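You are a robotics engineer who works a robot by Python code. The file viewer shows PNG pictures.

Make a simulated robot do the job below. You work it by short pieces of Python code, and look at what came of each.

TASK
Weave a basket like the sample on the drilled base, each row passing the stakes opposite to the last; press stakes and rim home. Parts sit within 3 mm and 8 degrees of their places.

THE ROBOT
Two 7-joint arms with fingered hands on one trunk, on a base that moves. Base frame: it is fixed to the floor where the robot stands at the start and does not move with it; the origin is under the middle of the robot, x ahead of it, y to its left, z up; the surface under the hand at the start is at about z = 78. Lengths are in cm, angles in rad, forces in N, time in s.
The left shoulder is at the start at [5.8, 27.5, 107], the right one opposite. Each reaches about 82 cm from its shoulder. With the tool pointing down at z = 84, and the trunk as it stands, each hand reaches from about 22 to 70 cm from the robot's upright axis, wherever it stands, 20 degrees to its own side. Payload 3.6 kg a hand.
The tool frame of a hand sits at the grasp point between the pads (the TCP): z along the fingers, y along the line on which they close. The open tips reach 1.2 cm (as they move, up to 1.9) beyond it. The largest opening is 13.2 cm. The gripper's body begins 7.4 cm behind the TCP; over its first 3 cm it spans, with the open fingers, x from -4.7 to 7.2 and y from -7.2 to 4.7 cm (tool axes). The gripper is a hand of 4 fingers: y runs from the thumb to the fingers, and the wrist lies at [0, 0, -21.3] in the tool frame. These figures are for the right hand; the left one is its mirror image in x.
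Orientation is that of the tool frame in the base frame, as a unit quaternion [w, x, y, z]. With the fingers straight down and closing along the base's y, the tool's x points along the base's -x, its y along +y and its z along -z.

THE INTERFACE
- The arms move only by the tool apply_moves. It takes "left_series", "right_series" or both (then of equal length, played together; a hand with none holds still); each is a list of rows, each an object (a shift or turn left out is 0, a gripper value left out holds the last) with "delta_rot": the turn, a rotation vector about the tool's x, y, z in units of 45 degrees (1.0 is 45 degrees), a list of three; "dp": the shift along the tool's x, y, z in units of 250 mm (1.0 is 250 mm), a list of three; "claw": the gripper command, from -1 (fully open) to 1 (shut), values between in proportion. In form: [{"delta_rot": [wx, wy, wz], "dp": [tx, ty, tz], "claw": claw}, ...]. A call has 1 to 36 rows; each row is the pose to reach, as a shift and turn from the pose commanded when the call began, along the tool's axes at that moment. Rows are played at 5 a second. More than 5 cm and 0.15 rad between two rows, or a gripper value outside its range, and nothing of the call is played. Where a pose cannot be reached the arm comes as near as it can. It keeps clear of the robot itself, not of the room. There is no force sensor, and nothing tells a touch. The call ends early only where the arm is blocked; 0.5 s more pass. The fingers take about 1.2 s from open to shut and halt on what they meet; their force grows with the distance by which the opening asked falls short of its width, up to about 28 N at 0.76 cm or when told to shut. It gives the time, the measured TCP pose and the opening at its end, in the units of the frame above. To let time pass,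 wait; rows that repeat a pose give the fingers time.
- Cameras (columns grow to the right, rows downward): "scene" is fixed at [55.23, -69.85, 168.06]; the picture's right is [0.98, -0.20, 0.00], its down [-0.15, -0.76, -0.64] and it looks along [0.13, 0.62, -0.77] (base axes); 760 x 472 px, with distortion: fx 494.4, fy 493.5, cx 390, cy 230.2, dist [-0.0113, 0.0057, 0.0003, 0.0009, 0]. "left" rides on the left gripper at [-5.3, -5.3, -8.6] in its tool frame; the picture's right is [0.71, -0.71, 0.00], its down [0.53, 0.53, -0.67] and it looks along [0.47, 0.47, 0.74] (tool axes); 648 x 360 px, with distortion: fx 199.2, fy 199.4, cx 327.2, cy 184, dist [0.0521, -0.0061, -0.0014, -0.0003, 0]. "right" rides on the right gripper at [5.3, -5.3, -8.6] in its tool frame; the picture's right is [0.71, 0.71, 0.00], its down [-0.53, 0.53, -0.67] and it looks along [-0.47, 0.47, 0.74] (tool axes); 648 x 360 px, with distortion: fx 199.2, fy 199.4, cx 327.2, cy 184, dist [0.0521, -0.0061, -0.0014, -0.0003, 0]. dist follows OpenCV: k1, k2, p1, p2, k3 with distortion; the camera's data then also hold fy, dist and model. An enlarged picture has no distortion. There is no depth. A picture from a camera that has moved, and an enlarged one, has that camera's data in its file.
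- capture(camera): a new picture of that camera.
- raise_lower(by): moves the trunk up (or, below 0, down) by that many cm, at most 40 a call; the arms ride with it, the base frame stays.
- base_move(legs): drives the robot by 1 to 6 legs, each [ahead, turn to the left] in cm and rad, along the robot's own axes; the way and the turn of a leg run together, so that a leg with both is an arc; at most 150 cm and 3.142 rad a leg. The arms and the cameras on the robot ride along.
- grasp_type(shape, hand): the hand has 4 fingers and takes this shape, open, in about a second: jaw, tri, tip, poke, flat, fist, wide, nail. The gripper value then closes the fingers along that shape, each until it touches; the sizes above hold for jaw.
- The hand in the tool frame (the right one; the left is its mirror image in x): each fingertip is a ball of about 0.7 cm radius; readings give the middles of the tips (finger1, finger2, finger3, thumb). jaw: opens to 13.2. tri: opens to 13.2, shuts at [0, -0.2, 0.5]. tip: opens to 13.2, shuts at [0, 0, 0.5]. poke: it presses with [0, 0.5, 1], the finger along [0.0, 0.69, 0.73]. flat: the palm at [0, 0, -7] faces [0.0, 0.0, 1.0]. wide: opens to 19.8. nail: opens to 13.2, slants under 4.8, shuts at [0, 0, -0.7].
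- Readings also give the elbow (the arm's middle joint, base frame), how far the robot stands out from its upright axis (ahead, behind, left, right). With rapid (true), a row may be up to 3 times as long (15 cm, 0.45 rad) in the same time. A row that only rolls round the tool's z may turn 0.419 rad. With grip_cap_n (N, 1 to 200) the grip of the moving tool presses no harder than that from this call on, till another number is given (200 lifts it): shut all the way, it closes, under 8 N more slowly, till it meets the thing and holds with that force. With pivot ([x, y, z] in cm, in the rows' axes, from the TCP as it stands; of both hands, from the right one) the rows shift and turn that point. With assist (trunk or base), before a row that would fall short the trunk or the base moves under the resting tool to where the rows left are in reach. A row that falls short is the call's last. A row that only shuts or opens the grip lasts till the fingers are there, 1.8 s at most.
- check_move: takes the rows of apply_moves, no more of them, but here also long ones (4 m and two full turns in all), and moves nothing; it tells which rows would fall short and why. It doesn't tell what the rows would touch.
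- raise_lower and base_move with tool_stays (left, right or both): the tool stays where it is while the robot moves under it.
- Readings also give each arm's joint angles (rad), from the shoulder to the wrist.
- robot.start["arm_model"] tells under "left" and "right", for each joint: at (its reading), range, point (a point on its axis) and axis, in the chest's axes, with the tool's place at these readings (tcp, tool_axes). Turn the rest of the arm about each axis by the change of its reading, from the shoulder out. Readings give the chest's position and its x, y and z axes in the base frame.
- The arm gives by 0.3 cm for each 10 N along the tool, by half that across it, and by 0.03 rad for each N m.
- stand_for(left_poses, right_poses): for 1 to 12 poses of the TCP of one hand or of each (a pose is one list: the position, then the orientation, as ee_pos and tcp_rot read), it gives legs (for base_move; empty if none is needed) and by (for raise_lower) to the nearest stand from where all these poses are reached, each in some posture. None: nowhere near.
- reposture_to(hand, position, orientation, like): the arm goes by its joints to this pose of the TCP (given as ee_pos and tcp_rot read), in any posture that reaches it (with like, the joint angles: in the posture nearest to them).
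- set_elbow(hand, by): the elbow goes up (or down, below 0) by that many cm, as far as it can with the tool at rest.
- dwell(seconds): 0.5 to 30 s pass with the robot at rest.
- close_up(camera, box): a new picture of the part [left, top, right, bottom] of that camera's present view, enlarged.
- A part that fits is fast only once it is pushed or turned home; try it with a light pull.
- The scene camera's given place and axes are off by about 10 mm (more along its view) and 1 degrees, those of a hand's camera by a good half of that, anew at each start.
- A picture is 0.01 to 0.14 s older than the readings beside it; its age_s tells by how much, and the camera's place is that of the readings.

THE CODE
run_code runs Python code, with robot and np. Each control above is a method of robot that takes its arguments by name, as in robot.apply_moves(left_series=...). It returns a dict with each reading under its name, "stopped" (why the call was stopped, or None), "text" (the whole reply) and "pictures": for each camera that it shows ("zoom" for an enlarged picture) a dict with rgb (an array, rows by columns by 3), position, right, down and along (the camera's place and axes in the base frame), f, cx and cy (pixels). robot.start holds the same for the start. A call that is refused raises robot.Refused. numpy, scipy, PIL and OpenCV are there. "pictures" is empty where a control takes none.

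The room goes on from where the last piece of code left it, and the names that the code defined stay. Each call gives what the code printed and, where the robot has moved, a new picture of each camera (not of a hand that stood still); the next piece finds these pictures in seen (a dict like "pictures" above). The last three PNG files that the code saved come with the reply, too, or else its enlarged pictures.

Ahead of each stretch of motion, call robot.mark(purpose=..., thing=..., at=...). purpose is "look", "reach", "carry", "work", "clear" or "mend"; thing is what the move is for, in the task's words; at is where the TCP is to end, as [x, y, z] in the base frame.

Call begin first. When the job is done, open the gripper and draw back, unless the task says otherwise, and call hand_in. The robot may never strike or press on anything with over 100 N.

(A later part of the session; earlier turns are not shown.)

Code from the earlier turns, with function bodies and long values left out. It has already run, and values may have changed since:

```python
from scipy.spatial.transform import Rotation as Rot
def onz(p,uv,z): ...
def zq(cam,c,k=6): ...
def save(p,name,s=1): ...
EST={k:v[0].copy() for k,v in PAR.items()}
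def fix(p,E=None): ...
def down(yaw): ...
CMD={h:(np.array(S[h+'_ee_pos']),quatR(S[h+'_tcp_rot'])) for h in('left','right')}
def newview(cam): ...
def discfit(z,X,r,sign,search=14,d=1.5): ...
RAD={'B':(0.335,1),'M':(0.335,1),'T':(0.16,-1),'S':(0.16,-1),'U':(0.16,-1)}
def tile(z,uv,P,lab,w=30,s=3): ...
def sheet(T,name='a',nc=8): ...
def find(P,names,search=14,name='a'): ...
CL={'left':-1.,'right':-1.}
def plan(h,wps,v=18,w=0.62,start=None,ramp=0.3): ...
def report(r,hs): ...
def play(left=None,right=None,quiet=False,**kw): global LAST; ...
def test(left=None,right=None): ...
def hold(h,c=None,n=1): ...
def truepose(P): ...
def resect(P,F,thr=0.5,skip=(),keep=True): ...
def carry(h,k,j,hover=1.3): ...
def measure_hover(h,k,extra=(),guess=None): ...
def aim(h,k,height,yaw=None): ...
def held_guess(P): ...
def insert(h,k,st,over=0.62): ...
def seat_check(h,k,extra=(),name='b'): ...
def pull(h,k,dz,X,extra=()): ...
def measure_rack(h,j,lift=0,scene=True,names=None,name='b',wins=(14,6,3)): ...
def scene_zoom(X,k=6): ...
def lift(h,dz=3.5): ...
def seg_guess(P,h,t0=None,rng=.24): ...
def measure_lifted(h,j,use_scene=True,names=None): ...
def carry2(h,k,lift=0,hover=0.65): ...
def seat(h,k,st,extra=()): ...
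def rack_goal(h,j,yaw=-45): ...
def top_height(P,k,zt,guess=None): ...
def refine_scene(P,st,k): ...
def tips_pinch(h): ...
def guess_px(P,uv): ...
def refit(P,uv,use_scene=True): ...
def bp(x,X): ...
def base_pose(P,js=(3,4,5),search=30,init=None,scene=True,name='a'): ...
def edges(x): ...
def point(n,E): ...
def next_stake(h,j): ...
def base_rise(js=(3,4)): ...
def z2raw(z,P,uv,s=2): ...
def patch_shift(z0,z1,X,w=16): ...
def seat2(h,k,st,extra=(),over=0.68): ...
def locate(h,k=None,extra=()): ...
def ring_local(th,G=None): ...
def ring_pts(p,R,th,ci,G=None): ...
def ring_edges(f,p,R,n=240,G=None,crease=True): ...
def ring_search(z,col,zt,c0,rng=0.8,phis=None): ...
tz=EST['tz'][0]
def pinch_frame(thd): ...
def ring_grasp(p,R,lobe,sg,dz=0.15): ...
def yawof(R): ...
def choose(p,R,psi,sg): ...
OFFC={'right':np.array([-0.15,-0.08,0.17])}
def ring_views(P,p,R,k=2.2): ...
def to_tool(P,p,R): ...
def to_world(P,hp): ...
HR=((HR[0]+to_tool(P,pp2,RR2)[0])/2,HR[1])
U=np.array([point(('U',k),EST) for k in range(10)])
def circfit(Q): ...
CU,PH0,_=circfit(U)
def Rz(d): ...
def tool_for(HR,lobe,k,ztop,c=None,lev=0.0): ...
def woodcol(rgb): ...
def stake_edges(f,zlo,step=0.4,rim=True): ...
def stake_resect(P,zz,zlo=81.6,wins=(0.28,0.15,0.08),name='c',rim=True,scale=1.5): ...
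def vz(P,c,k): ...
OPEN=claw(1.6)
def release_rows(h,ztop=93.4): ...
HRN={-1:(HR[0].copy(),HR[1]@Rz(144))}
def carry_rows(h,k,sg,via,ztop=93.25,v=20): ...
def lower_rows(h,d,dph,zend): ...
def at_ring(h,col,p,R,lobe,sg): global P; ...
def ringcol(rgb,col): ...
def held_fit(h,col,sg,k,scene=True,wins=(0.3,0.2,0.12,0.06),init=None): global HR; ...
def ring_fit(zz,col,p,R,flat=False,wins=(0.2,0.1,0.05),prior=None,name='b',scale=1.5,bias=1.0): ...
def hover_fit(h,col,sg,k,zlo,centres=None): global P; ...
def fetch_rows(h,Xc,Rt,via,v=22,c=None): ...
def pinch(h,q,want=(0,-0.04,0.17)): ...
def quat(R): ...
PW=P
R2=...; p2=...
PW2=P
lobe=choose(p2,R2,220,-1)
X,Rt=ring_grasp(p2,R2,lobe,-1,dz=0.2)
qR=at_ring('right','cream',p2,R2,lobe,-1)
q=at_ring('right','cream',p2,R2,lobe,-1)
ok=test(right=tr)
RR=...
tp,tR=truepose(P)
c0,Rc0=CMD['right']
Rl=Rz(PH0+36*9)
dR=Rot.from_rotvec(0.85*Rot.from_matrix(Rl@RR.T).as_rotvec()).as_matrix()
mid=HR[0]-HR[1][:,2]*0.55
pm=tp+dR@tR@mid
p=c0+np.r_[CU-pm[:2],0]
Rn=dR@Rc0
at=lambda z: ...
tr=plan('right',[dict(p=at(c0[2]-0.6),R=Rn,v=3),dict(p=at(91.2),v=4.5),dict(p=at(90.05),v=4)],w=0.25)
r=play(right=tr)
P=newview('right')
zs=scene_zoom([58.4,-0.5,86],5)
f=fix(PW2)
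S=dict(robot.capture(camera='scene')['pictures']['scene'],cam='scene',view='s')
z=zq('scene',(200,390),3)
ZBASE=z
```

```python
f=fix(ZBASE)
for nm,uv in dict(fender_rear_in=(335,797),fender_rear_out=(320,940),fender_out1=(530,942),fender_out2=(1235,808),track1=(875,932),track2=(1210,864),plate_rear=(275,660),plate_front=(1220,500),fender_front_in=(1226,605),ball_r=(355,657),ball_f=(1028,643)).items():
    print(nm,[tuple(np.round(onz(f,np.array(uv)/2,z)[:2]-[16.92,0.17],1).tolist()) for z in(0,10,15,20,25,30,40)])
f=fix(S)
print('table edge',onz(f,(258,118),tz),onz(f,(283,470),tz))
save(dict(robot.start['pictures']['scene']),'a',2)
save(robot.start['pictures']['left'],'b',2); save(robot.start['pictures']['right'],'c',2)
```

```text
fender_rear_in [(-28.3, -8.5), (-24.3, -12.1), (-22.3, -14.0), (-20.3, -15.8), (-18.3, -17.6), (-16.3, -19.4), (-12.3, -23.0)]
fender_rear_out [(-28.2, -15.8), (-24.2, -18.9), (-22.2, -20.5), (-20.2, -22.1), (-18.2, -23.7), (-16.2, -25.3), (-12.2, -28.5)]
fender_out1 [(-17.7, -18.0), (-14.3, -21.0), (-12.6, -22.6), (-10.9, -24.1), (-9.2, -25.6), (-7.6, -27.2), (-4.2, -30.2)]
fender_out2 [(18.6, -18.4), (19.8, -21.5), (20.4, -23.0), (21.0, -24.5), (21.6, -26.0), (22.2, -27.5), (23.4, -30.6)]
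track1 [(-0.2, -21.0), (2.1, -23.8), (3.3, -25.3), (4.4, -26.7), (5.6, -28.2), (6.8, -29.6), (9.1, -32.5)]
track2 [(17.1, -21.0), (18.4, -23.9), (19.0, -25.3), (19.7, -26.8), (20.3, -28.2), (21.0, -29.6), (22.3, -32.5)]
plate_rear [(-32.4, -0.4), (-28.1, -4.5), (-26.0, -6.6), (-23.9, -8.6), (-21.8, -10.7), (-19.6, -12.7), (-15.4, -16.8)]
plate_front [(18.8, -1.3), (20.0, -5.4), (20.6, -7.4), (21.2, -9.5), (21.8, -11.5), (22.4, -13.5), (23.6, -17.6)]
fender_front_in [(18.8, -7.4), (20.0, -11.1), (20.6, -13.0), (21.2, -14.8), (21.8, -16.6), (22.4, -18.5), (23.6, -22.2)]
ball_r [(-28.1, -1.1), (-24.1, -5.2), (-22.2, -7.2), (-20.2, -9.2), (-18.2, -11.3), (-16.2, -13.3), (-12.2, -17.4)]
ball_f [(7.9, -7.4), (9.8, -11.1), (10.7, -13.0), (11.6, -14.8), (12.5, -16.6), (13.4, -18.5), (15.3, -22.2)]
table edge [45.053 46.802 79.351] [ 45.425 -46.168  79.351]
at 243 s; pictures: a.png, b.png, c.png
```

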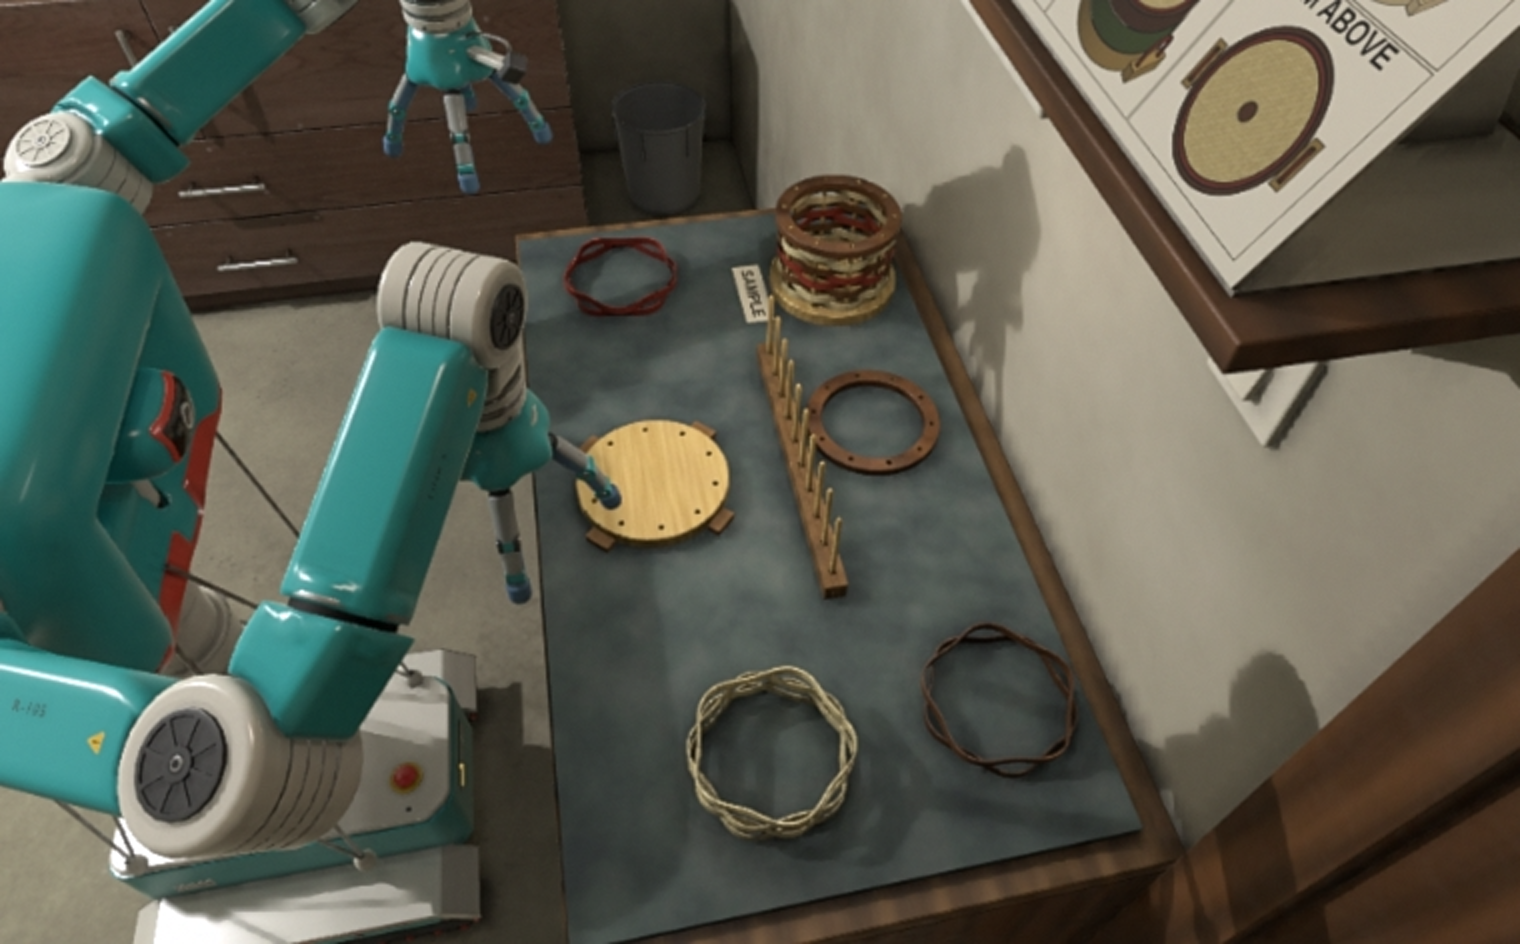

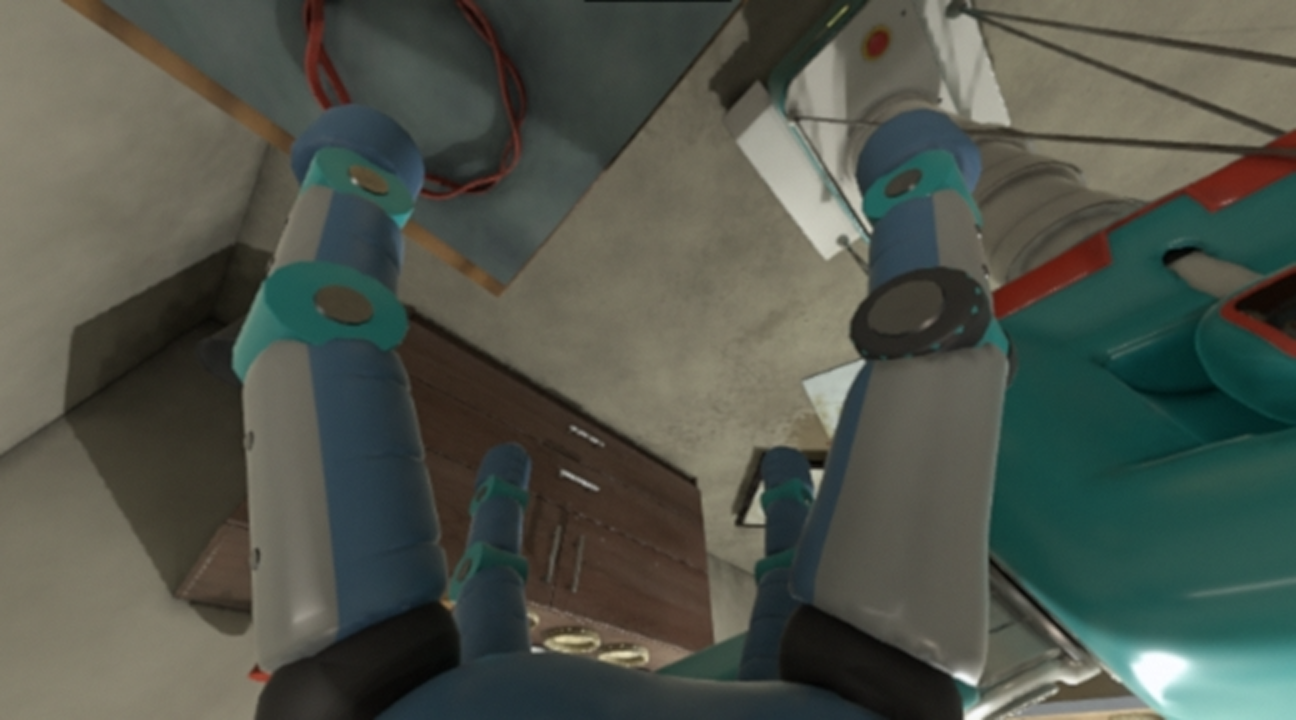

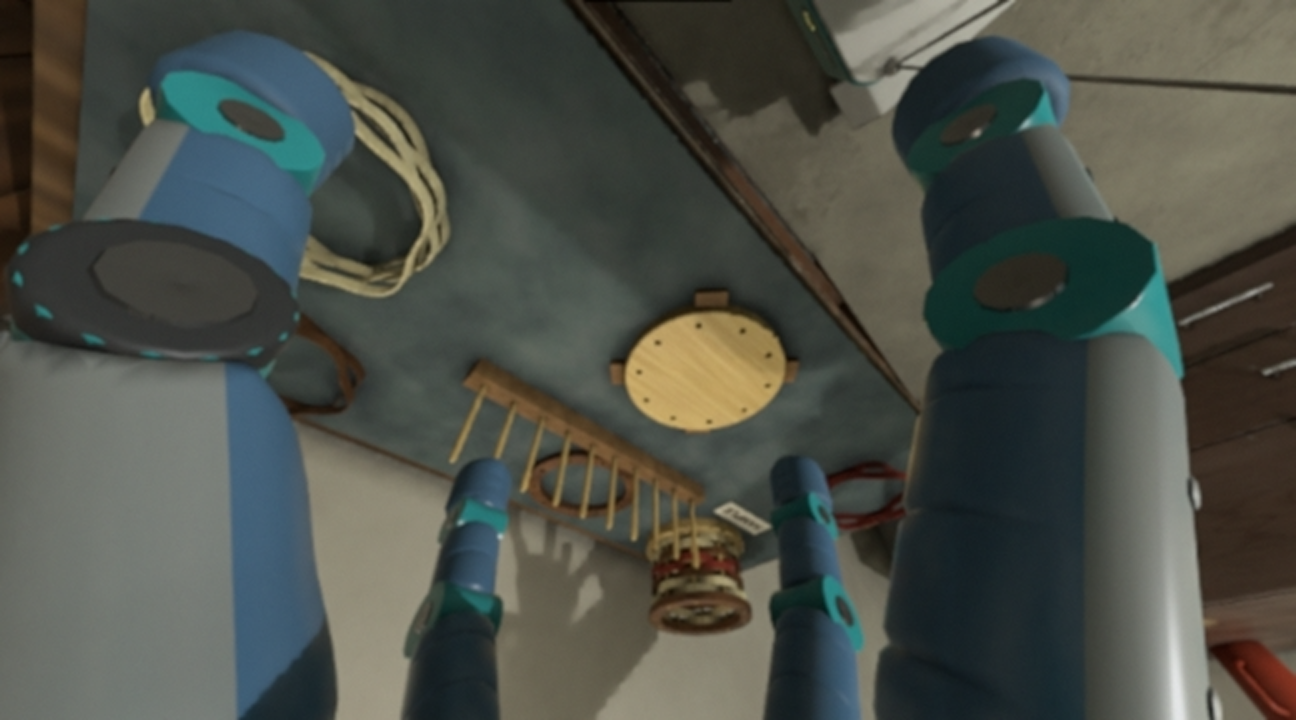

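```python
c0,Rc0=CMD['right']
trR=plan('right',[dict(p=c0+[0,0,0.8],v=7),dict(p=[c0[0],c0[1],96.0],b=2,v=14),dict(p=[52,-27,101],R=down(-68))],v=22,start=(c0,Rc0,OPEN)); print(test(right=trR))
robot.mark(purpose='clear',thing='cream ring, row 8',at=[52,-27,101])
r=play(right=hold('right',OPEN,1),quiet=True)
r=play(right=trR); print(r['stands out'],r['right_elbow'],r['left_elbow'])
ZB8=scene_zoom([58.4,-0.5,86],5); save(ZB8,'c',2)
p8,R8,G=ring_fit([ZB8],'cream',np.r_[CU,89.93],Rz(PH0+36*9),wins=(0.08,0.05),prior=lambda p,R:np.r_[(p[:2]-CU)/0.05],name='b',scale=2)
```

```text
True
t 247.1 rows 9
right pos [ 51.79 -27.19 101.03] err [-0.21 -0.19  0.03] rot err [ 0.004  0.002 -0.002] w 1.71 q [ 1.592  1.391 -0.916  2.169  2.035 -1.794  0.846]
[48.3, 26.1, 60.0, 58.8] [39.82, -52.33, 114.77] [38.11, 52.82, 115.78]
ring centre [58.327 -0.552 89.869] phase 17.4 normal [-0.001 -0.001  1.   ] n [303] med px 0.23 bias [-0.355]
at 247 s; pictures: scene, right, c.png, b.png
```

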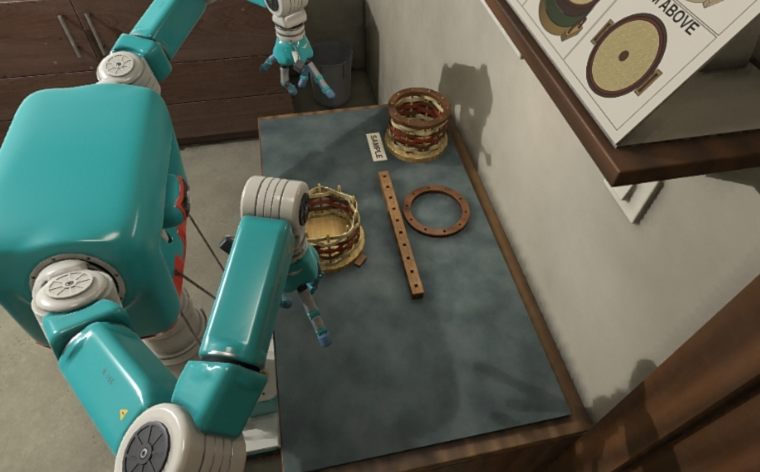

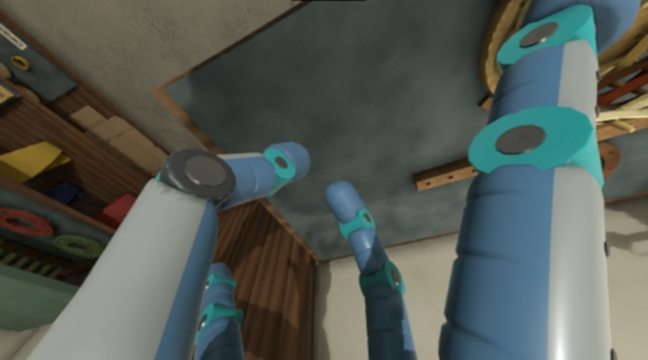

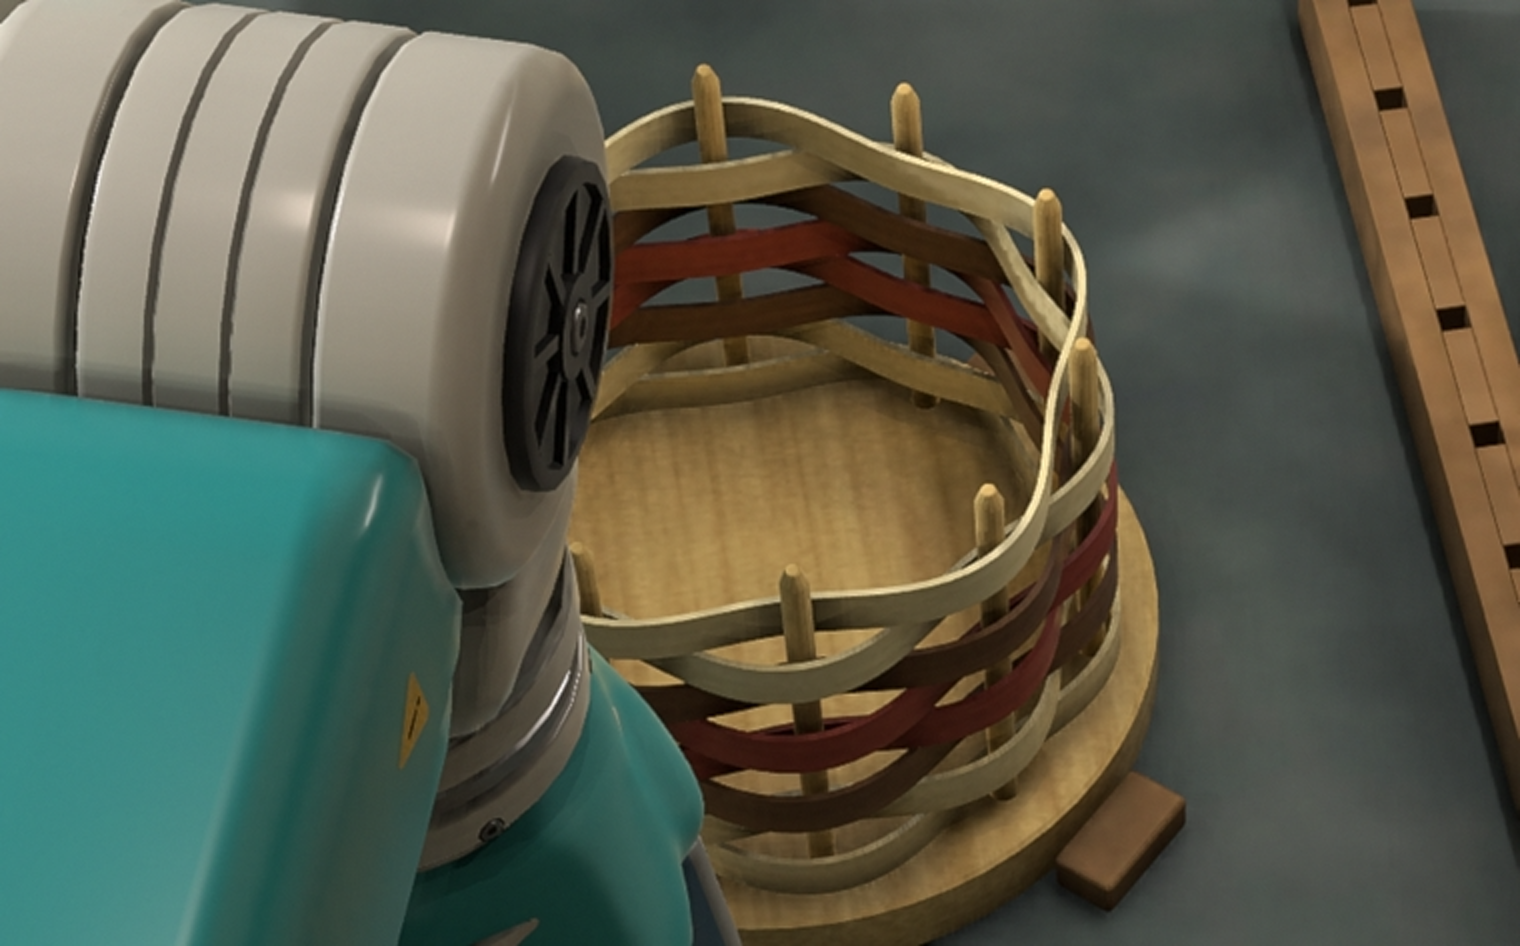

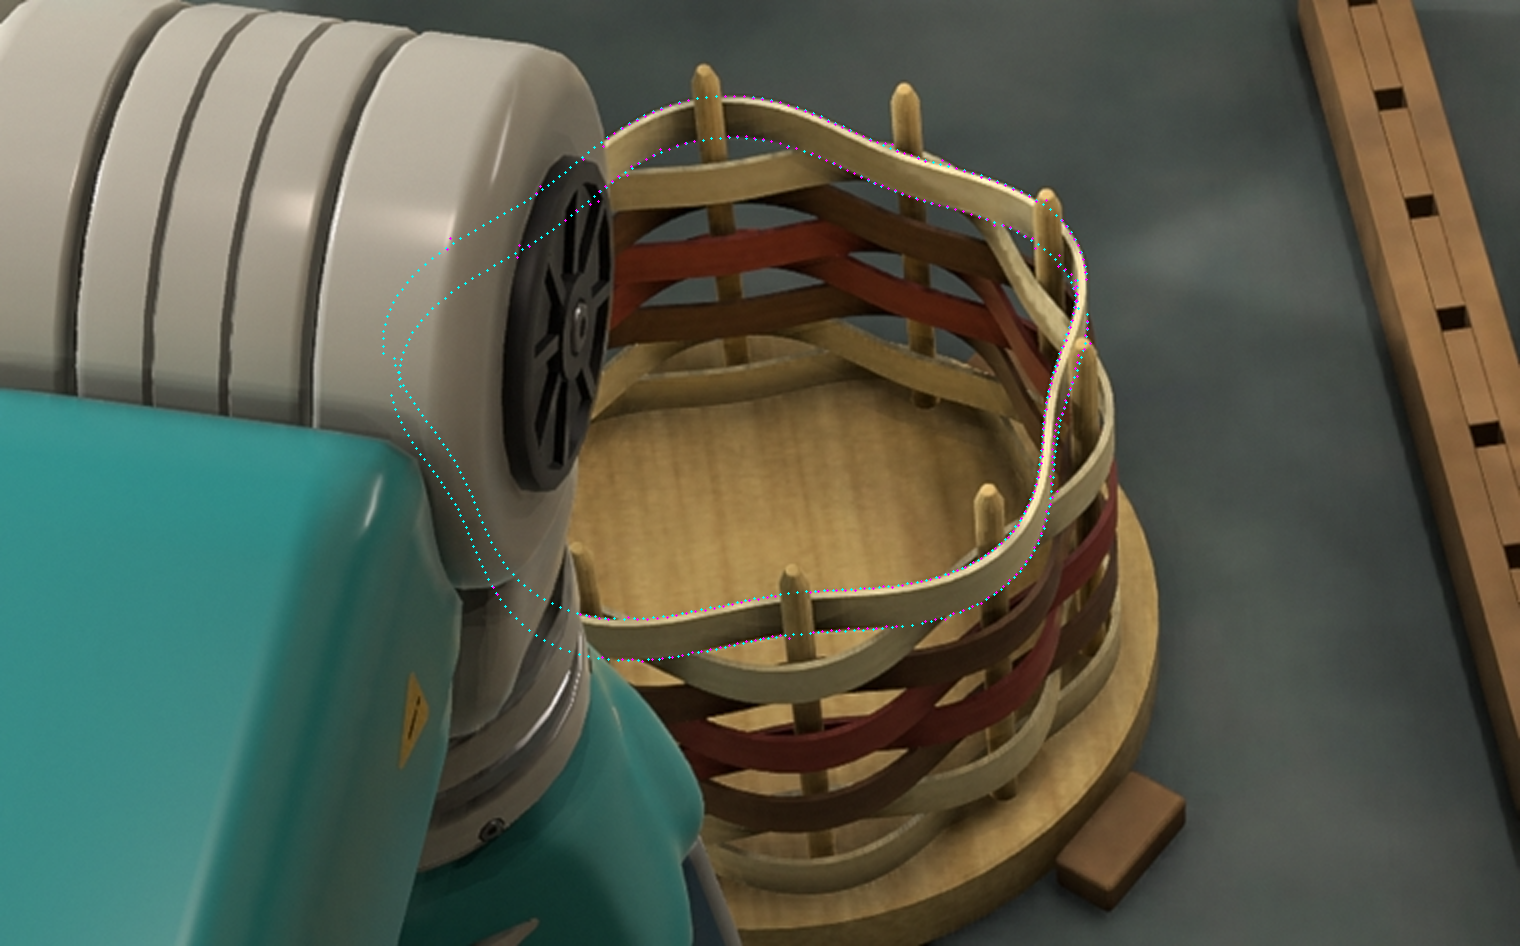

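```python
b0=np.array(r['robot x, y, heading']); print(b0)
robot.mark(purpose='reach',thing='rim',at=[58,-6,99])
r=robot.base_move(legs=[[-9.0,0.0],[0.0,-0.785]]); print(r['text'])
b1=np.array(r['robot x, y, heading']); T=Rz(np.degrees(b1[2]-b0[2]))
for h in CMD:
    p,R=CMD[h]; CMD[h]=(np.r_[b1[:2],0]+T@(p-np.r_[b0[:2],0]),T@R)
report(r,['left','right']); LAST=r
ZB8=scene_zoom([58.4,-0.5,86],5); save(ZB8,'c',2)
```

```text
[16.92   0.17   0.002]
clock: 250.8
left_ee_pos: [60.33, -3.63, 98.95]
left_tcp_rot: [0.0, 0.67, 0.742, -0.001]
left_grip_width: 1.53
left_shape: tip
left_fingertips: [[-9.32, 0.05, -0.72], [-0.04, 1.4, 0.58], [9.66, -0.08, -1.0], [-0.05, -1.46, 0.49]]
left_joint angles: [1.669, 1.449, -1.169, 2.014, -1.192, 1.7, -1.29]
left_elbow: [62.98, 24.76, 115.93]
right_ee_pos: [16.11, -41.65, 101.1]
right_tcp_rot: [-0.001, 0.832, 0.554, 0.0]
right_grip_width: 1.71
right_shape: tip
right_fingertips: [[8.88, -0.03, -0.27], [-0.02, 1.41, 0.46], [-9.62, 0.03, -0.89], [-0.02, -1.48, 0.52]]
right_joint angles: [1.592, 1.393, -0.916, 2.168, 2.035, -1.794, 0.845]
right_elbow: [-10.27, -51.22, 115.04]
trunk travel left (down, up): [-32.2, 35.4]
robot x, y, heading: [10.15, 2.38, -0.77]
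stands out: [48.3, 25.7, 59.9, 58.8]
chest position: [11.42, 1.06, 104.46]
chest axes: [[0.7115, -0.6981, -0.0808], [0.7004, 0.7138, 0.0001], [0.0576, -0.0566, 0.9967]]
left pos [60.33 -3.63 98.95] err [-0.044 -0.142 -0.05 ] rot err [-0.001  0.001  0.001] w 1.53 q [ 1.669  1.449 -1.169  2.014 -1.192  1.7   -1.29 ]
right pos [ 16.11 -41.65 101.1 ] err [-0.222 -0.091  0.1  ] rot err [ 0.002  0.001 -0.008] w 1.71 q [ 1.592  1.393 -0.916  2.168  2.035 -1.794  0.845]
at 251 s; pictures: scene, right, left, c.png
```

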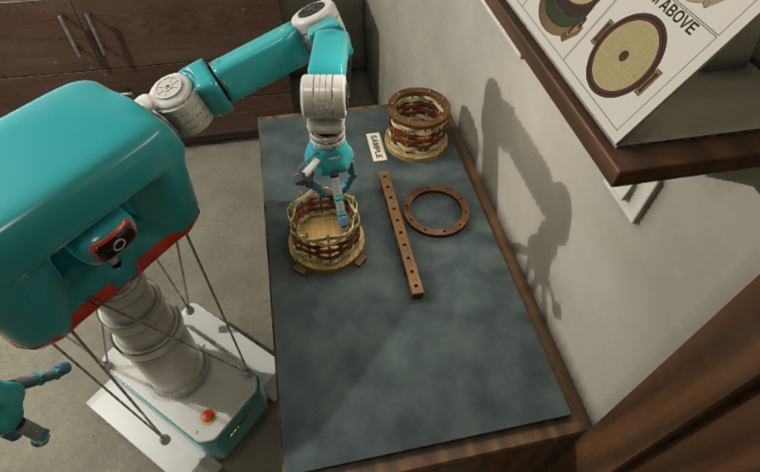

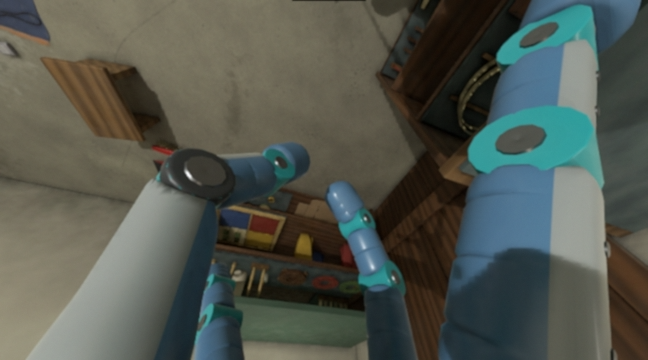

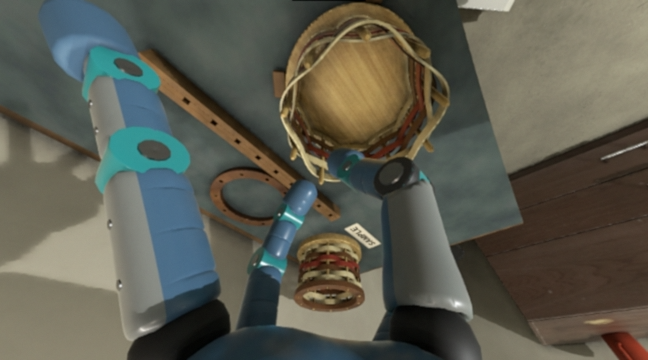

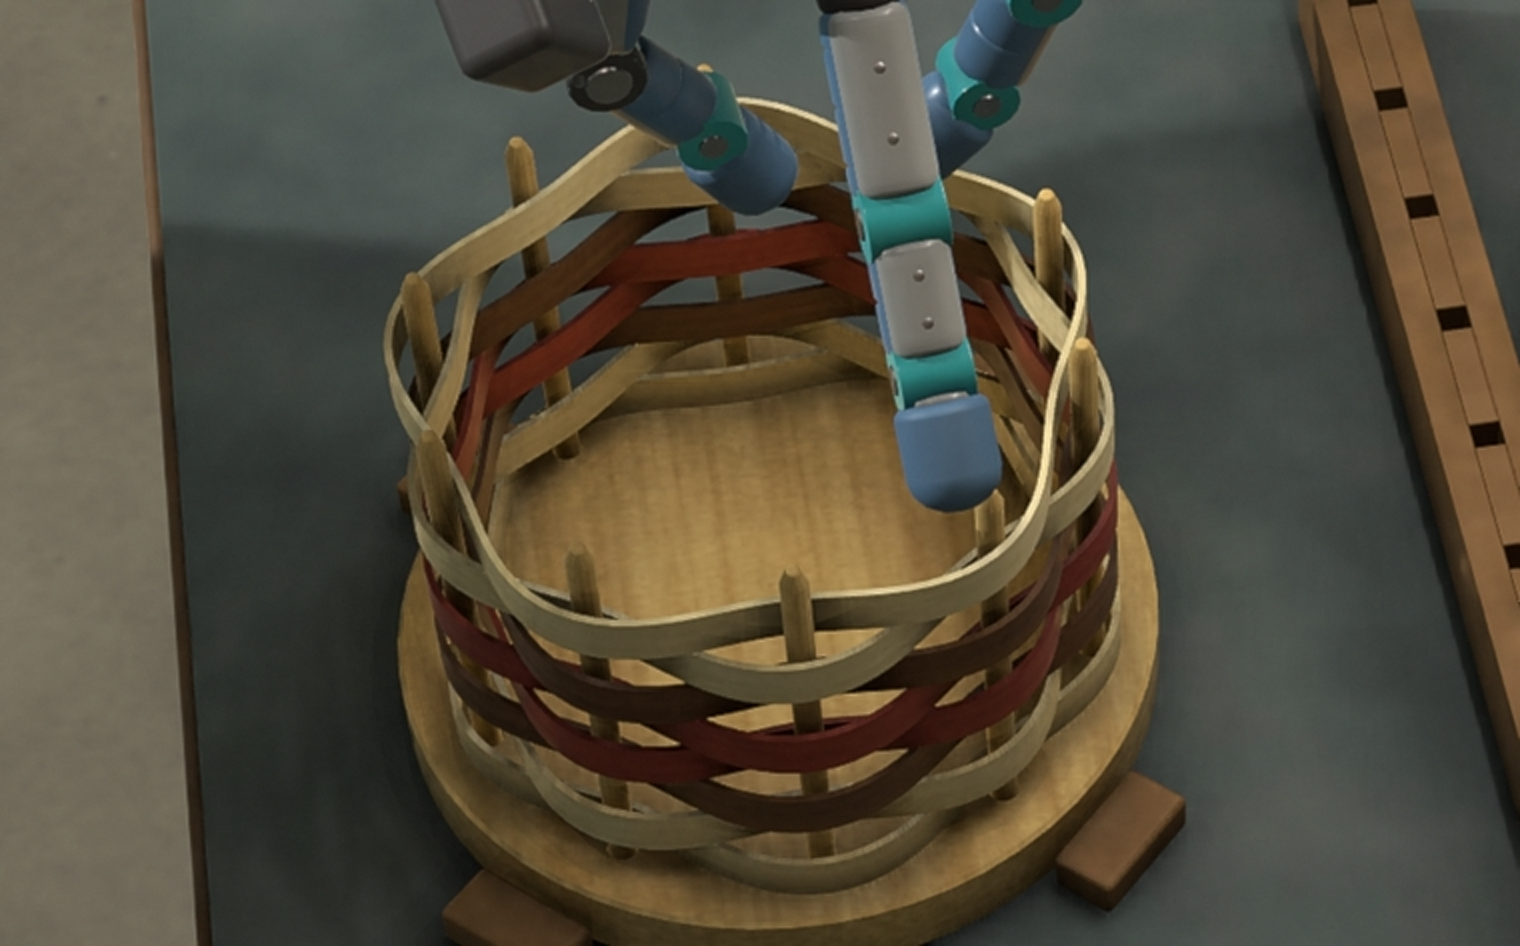

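```python
print(r['stopped'])
P=newview('left')
F=find(P,[('U',k) for k in range(10)]+[('M',k) for k in range(10)],search=20,name='a')
print([(f[1],round(f[3],2),np.round(f[4],1).tolist()) for f in F])
print(RAD)
z=vz(P,(365,95),2); save(z,'b',2)
```

```text
None
[(('U', 0), 0.38, [-16.4, 8.3]), (('U', 1), 0.46, [-11.3, 5.4]), (('U', 2), 0.79, [-7.9, 4.6]), (('U', 3), 0.8, [-7.7, 0.1]), (('U', 4), 0.14, [16.4, 17.9]), (('U', 5), 0.73, [-14.0, -0.5]), (('U', 6), 0.53, [-5.8, -0.8]), (('U', 7), 0.38, [-11.0, 0.4]), (('U', 8), 0.35, [-9.7, -3.6]), (('U', 9), 0.3, [-20.3, 10.5]), (('M', 0), 0.97, [-4.0, 0.2]), (('M', 1), 0.59, [-3.1, -0.4]), (('M', 2), 0.84, [-3.5, -0.2]), (('M', 3), 0.77, [-3.4, -0.2]), (('M', 4), 0.72, [-3.6, 0.1]), (('M', 5), 0.39, [-2.1, -21.0]), (('M', 6), 0.24, [5.5, -3.4]), (('M', 7), 0.57, [-5.0, 0.5]), (('M', 8), 0.96, [-4.6, 0.7]), (('M', 9), 0.73, [-4.0, 0.5])]
{'B': (0.335, 1), 'M': (0.335, 1), 'T': (0.15, -1), 'S': (0.15, -1), 'U': (0.15, -1)}
at 251 s; pictures: a.png, b.png
```

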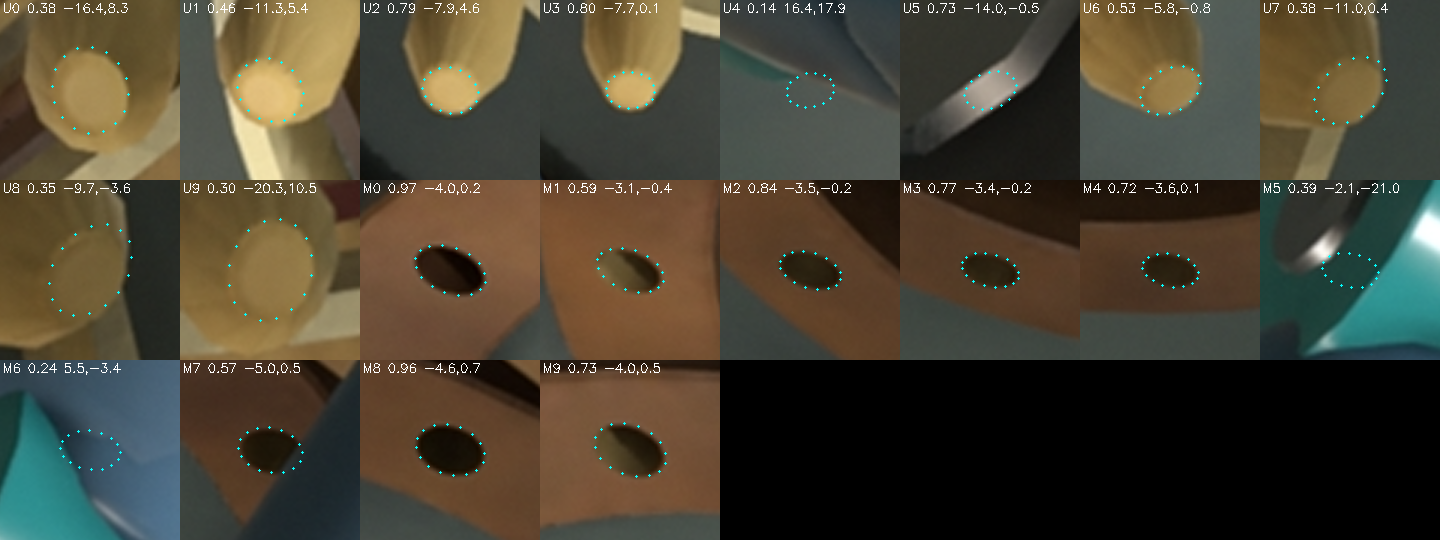

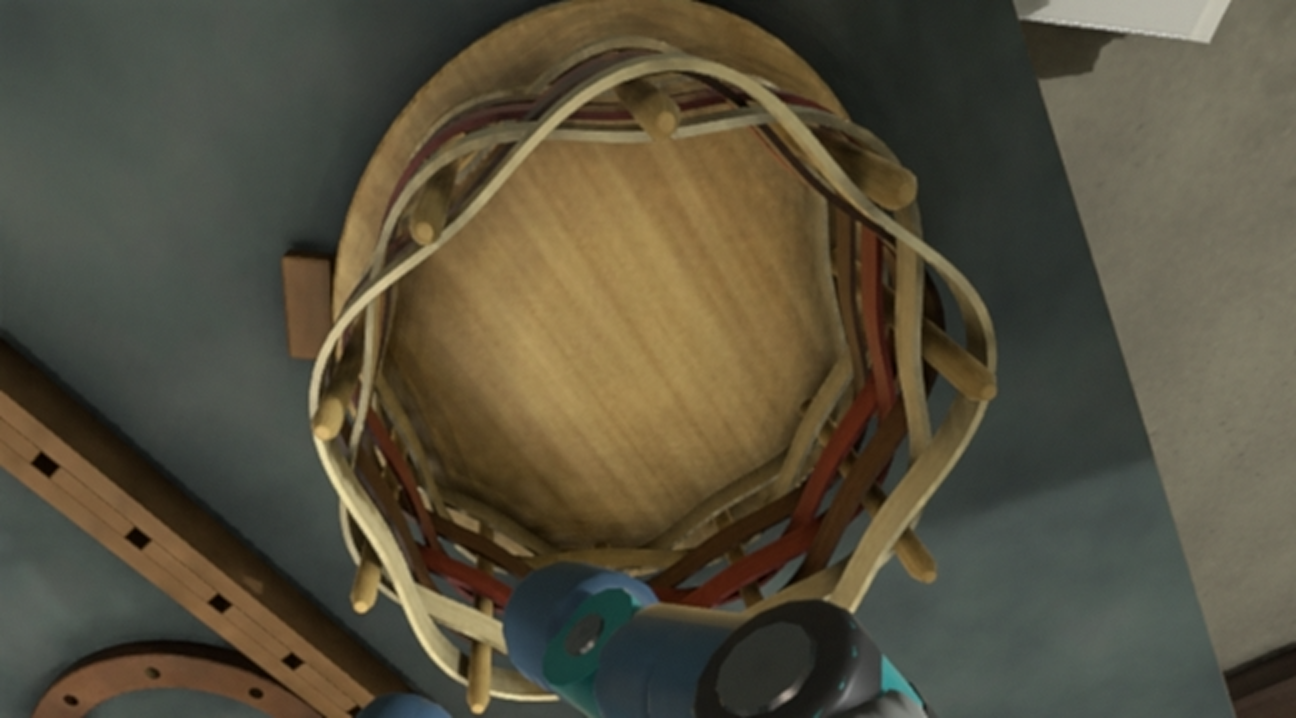

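```python
robot.mark(purpose='reach',thing='rim',at=[85.08,4.125,82.5])
r=robot.grasp_type(shape='wide',hand='left'); CL['left']=-1.0; LAST=r; print(r['left_fingertips'],r['left_grip_width'])
P=newview('left')
F=find(P,[('U',k) for k in range(10)]+[('M',k) for k in range(10)],search=24,name='a')
print([(f[1],round(f[3],2),np.round(f[4],1).tolist()) for f in F])
```

```text
[[-10.17, 0.04, -1.59], [-0.03, 10.11, -1.51], [10.44, 0.03, -1.75], [-0.02, -9.96, -1.24]] 19.6
[(('U', 0), 0.39, [-13.9, 10.0]), (('U', 1), 0.44, [-9.3, 6.4]), (('U', 2), 0.78, [-6.3, 5.2]), (('U', 3), 0.77, [-5.7, 0.5]), (('U', 4), 0.78, [-4.9, 4.9]), (('U', 5), 0.69, [-4.1, 3.9]), (('U', 6), 0.54, [-4.4, -0.0]), (('U', 7), 0.35, [-9.4, 1.5]), (('U', 8), 0.3, [-7.4, -2.6]), (('U', 9), 0.35, [-18.1, 12.3]), (('M', 0), 0.97, [-3.3, 0.5]), (('M', 1), 0.59, [-2.6, -0.1]), (('M', 2), 0.86, [-2.8, -0.0]), (('M', 3), 0.78, [-2.7, -0.1]), (('M', 4), 0.74, [-3.1, 0.1]), (('M', 5), 0.78, [-3.4, 0.5]), (('M', 6), 0.83, [-3.6, 0.8]), (('M', 7), 0.87, [-3.7, 1.1]), (('M', 8), 0.96, [-3.9, 1.0]), (('M', 9), 0.75, [-3.3, 0.8])]
at 252 s; pictures: scene, left, a.png
```

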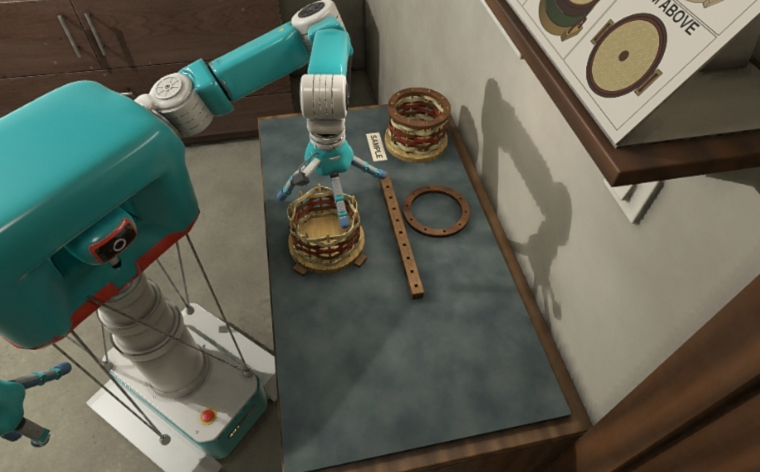

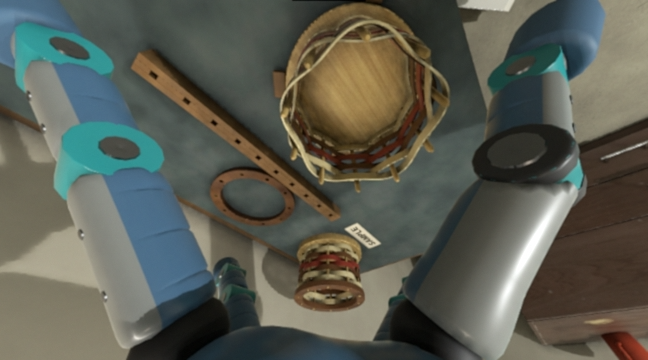

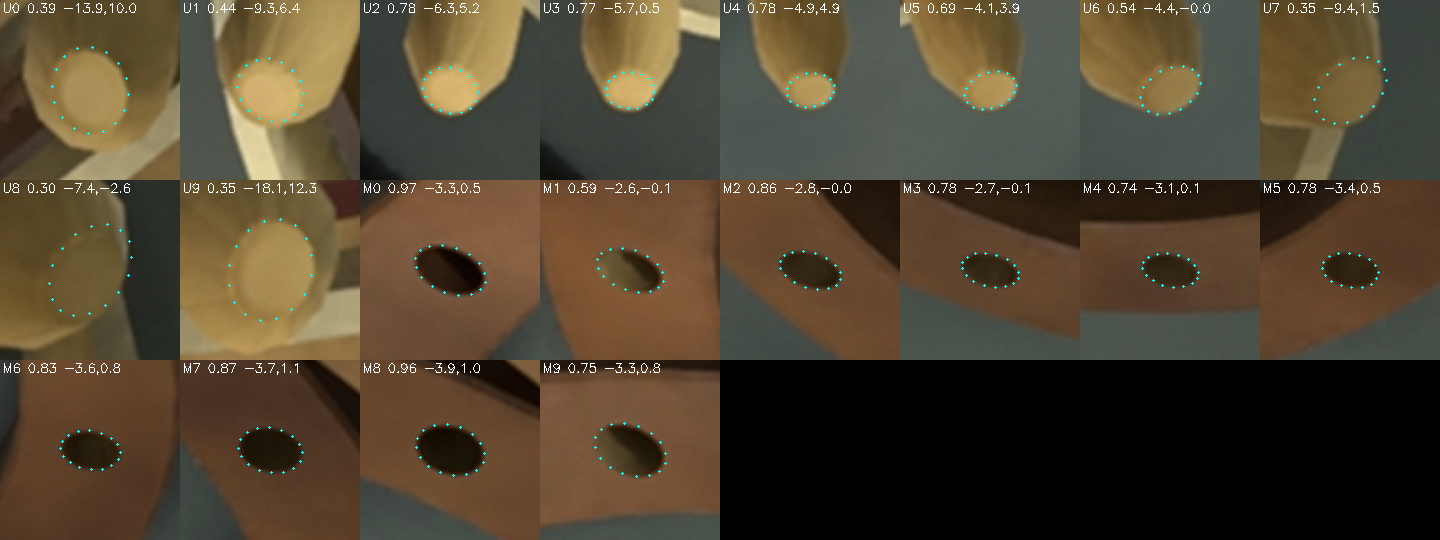

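```python
PU=P; FU=F
tp,tR=resect(P,F,thr=0.25,keep=False); print('true-cmd',tp-CMD['left'][0],Rot.from_matrix(tR@CMD['left'][1].T).as_rotvec())
TIP=np.array([onz(fix(z),uv,91.307) for z,n,uv,sc,s in F if n[0]=='U']); print(np.round(TIP-U,3)[:,:2].tolist())
print('M',np.round([onz(fix(z),uv,80.53)[:2]-point(n,EST)[:2] for z,n,uv,sc,s in F if n[0]=='M'],3).tolist())
zs=scene_zoom([58.45,-0.56,91],6); T=[];TS=[]
for k in range(10):
    uv,sc,s,C=discfit(zs,U[k],0.15,-1,search=6); T.append(tile(zs,uv,C,'U%d %.2f'%(k,sc))); TS.append(onz(fix(zs),uv,91.307))
sheet(T,'b'); TS=np.array(TS); print(np.round(TS-U,3)[:,:2].tolist())
print(circfit(TIP))
def mincirc(D):
    from scipy.optimize import minimize
    t=np.c_[-(U[:,1]-CU[1]),U[:,0]-CU[0]]
    f=lambda x:np.linalg.norm(D-x[:2]-x[2]*t,axis=1).max()
    s=minimize(f,np.r_[D.mean(0),0],method='Nelder-Mead',options=dict(xatol=1e-5,fatol=1e-6,initial_simplex=np.r_[D.mean(0),0]+np.array([[0,0,0],[.03,0,0],[0,.03,0],[0,0,.004]]))); return s.x,s.fun
print(mincirc((TIP-U)[:,:2]))
```

```text
resect 20 [ 0.119 -0.157  0.013 -0.004 -0.     0.003] max px 7.4
true-cmd [-0.069 -0.204 -0.099] [ 0.004  0.002 -0.004]
[[0.048, 0.016], [0.001, 0.009], [-0.008, 0.018], [-0.054, -0.052], [0.021, 0.058], [-0.009, 0.052], [-0.046, -0.029], [0.01, -0.04], [-0.045, -0.047], [0.088, 0.013]]
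M [[-0.051, -0.019], [-0.074, -0.03], [-0.029, -0.037], [0.001, -0.033], [0.044, -0.021], [0.066, -0.002], [0.056, 0.007], [0.034, 0.009], [0.003, -0.004], [-0.038, -0.004]]
[[0.043, 0.027], [-0.017, 0.153], [0.022, 0.029], [-0.064, -0.023], [0.295, 0.302], [-0.06, 0.041], [-0.078, -0.05], [-0.031, -0.046], [0.209, 0.065], [0.053, 0.003]]
(array([58.453, -0.565]), np.float64(-89.6638488749856), array([6.984, 6.993, 6.986, 6.933, 7.059, 7.053, 7.004, 6.979, 7.058, 6.938]))
(array([ 0.013, -0.022,  0.002]), np.float64(0.07622382299200937))
at 252 s; pictures: b.png
```

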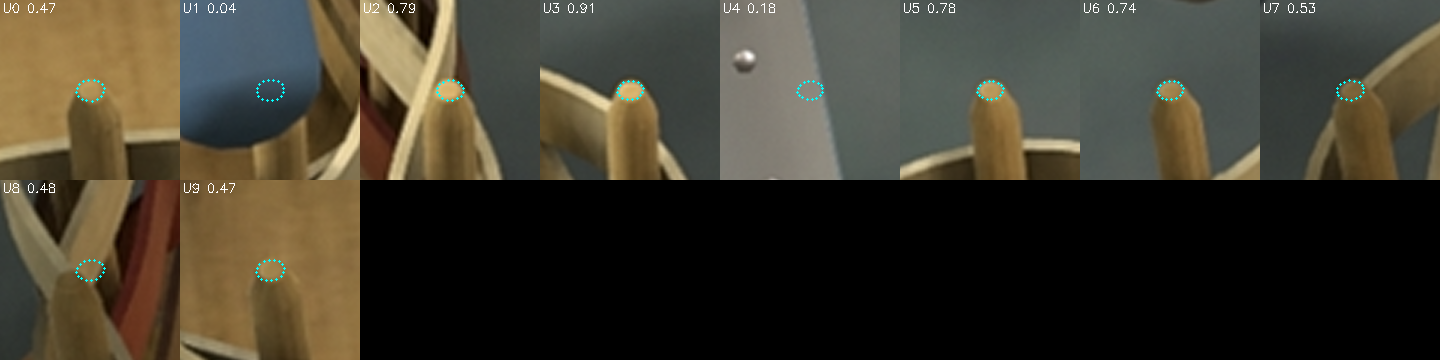

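```python
Mh=np.array([point(('M',k),EST) for k in range(10)]); CM,PHM,_=circfit(Mh); print(CM,PHM,Mh[0,2])
OFFC['left']=np.array([-0.12,-0.08,0.08])
WOPEN=1-2*17.8/19.8
Xh=np.r_[CM,82.6]-OFFC['left']
tr=plan('left',[dict(p=[81,2.9,97],b=7),dict(p=Xh+[0,0,5],R=down(-45),c=WOPEN,b=3),dict(p=Xh,v=9)],v=20)
print([(np.round(a[0],1).tolist(),round(yawof(a[1]))) for a in tr]); ok=test(left=tr+[(Xh-[0,0,3],down(-45),WOPEN)]); print(ok)
if ok:
    robot.mark(purpose='reach',thing='rim',at=list(np.r_[CM,79.9]))
    r=play(left=tr); print(r['left_fingertips'],r['left_grip_width'],r['left_elbow'])
    P=newview('left'); F=find(P,[('M',k) for k in range(10)],search=30,name='a'); print([(f[1],round(f[3],2),np.round(f[4],1).tolist()) for f in F])
    tp,tR=resect(P,F,thr=0.45,keep=False); print('true-cmd',tp-CMD['left'][0],Rot.from_matrix(tR@CMD['left'][1].T).as_rotvec(),'rim centre in tool',tR.T@(np.r_[CM,80.53]-tp))
    zs=scene_zoom(np.r_[CM,83],5); save(zs,'b',2)
```

```text
[85.079  4.125] -89.89602544940061 80.53078210628253
[([61.6, -3.1, 98.9], -84), ([64.8, -2.1, 98.6], -84), ([68.4, -1.0, 98.2], -84), ([72.0, 0.1, 97.9], -84), ([75.5, 1.2, 97.5], -84), ([79.0, 2.3, 96.7], -84), ([81.0, 2.9, 95.4], -80), ([82.0, 3.2, 94.2], -74), ([82.8, 3.5, 92.8], -67), ([83.6, 3.7, 91.2], -60), ([84.3, 3.9, 89.6], -54), ([84.8, 4.1, 88.0], -47), ([85.1, 4.2, 86.3], -45), ([85.2, 4.2, 84.6], -45), ([85.2, 4.2, 83.1], -45), ([85.2, 4.2, 82.5], -45)]
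True
t 255.4 rows 16
left pos [85.15  4.1  82.47] err [-0.049 -0.105 -0.05 ] rot err [-0.002  0.001  0.001] w 17.81 q [ 1.288  1.349 -1.307  1.173 -1.414  1.421 -1.485]
[[-9.5, 0.01, -0.8], [0.03, 9.66, -0.94], [9.43, 0.05, -0.89], [0.01, -9.56, -1.05]] 17.81 [64.42, 23.89, 107.86]
[(('M', 0), 0.88, [-2.6, -9.8]), (('M', 1), 0.42, [-0.3, -8.1]), (('M', 2), 0.35, [1.0, -6.5]), (('M', 3), 0.61, [0.2, -6.4]), (('M', 4), 0.51, [0.2, -5.9]), (('M', 5), 0.58, [-0.2, -5.6]), (('M', 6), 0.46, [-0.0, -5.7]), (('M', 7), 0.64, [-0.4, -6.2]), (('M', 8), 0.9, [-0.8, -7.8]), (('M', 9), 0.86, [-1.8, -9.7])]
resect 8 [ 0.029  0.06  -0.008 -0.001 -0.002  0.   ] max px 0.3
true-cmd [-0.048 -0.202 -0.191] [-0.001 -0.001  0.   ] rim centre in tool [0.14  0.035 1.799]
at 255 s; pictures: scene, left, a.png, b.png
```

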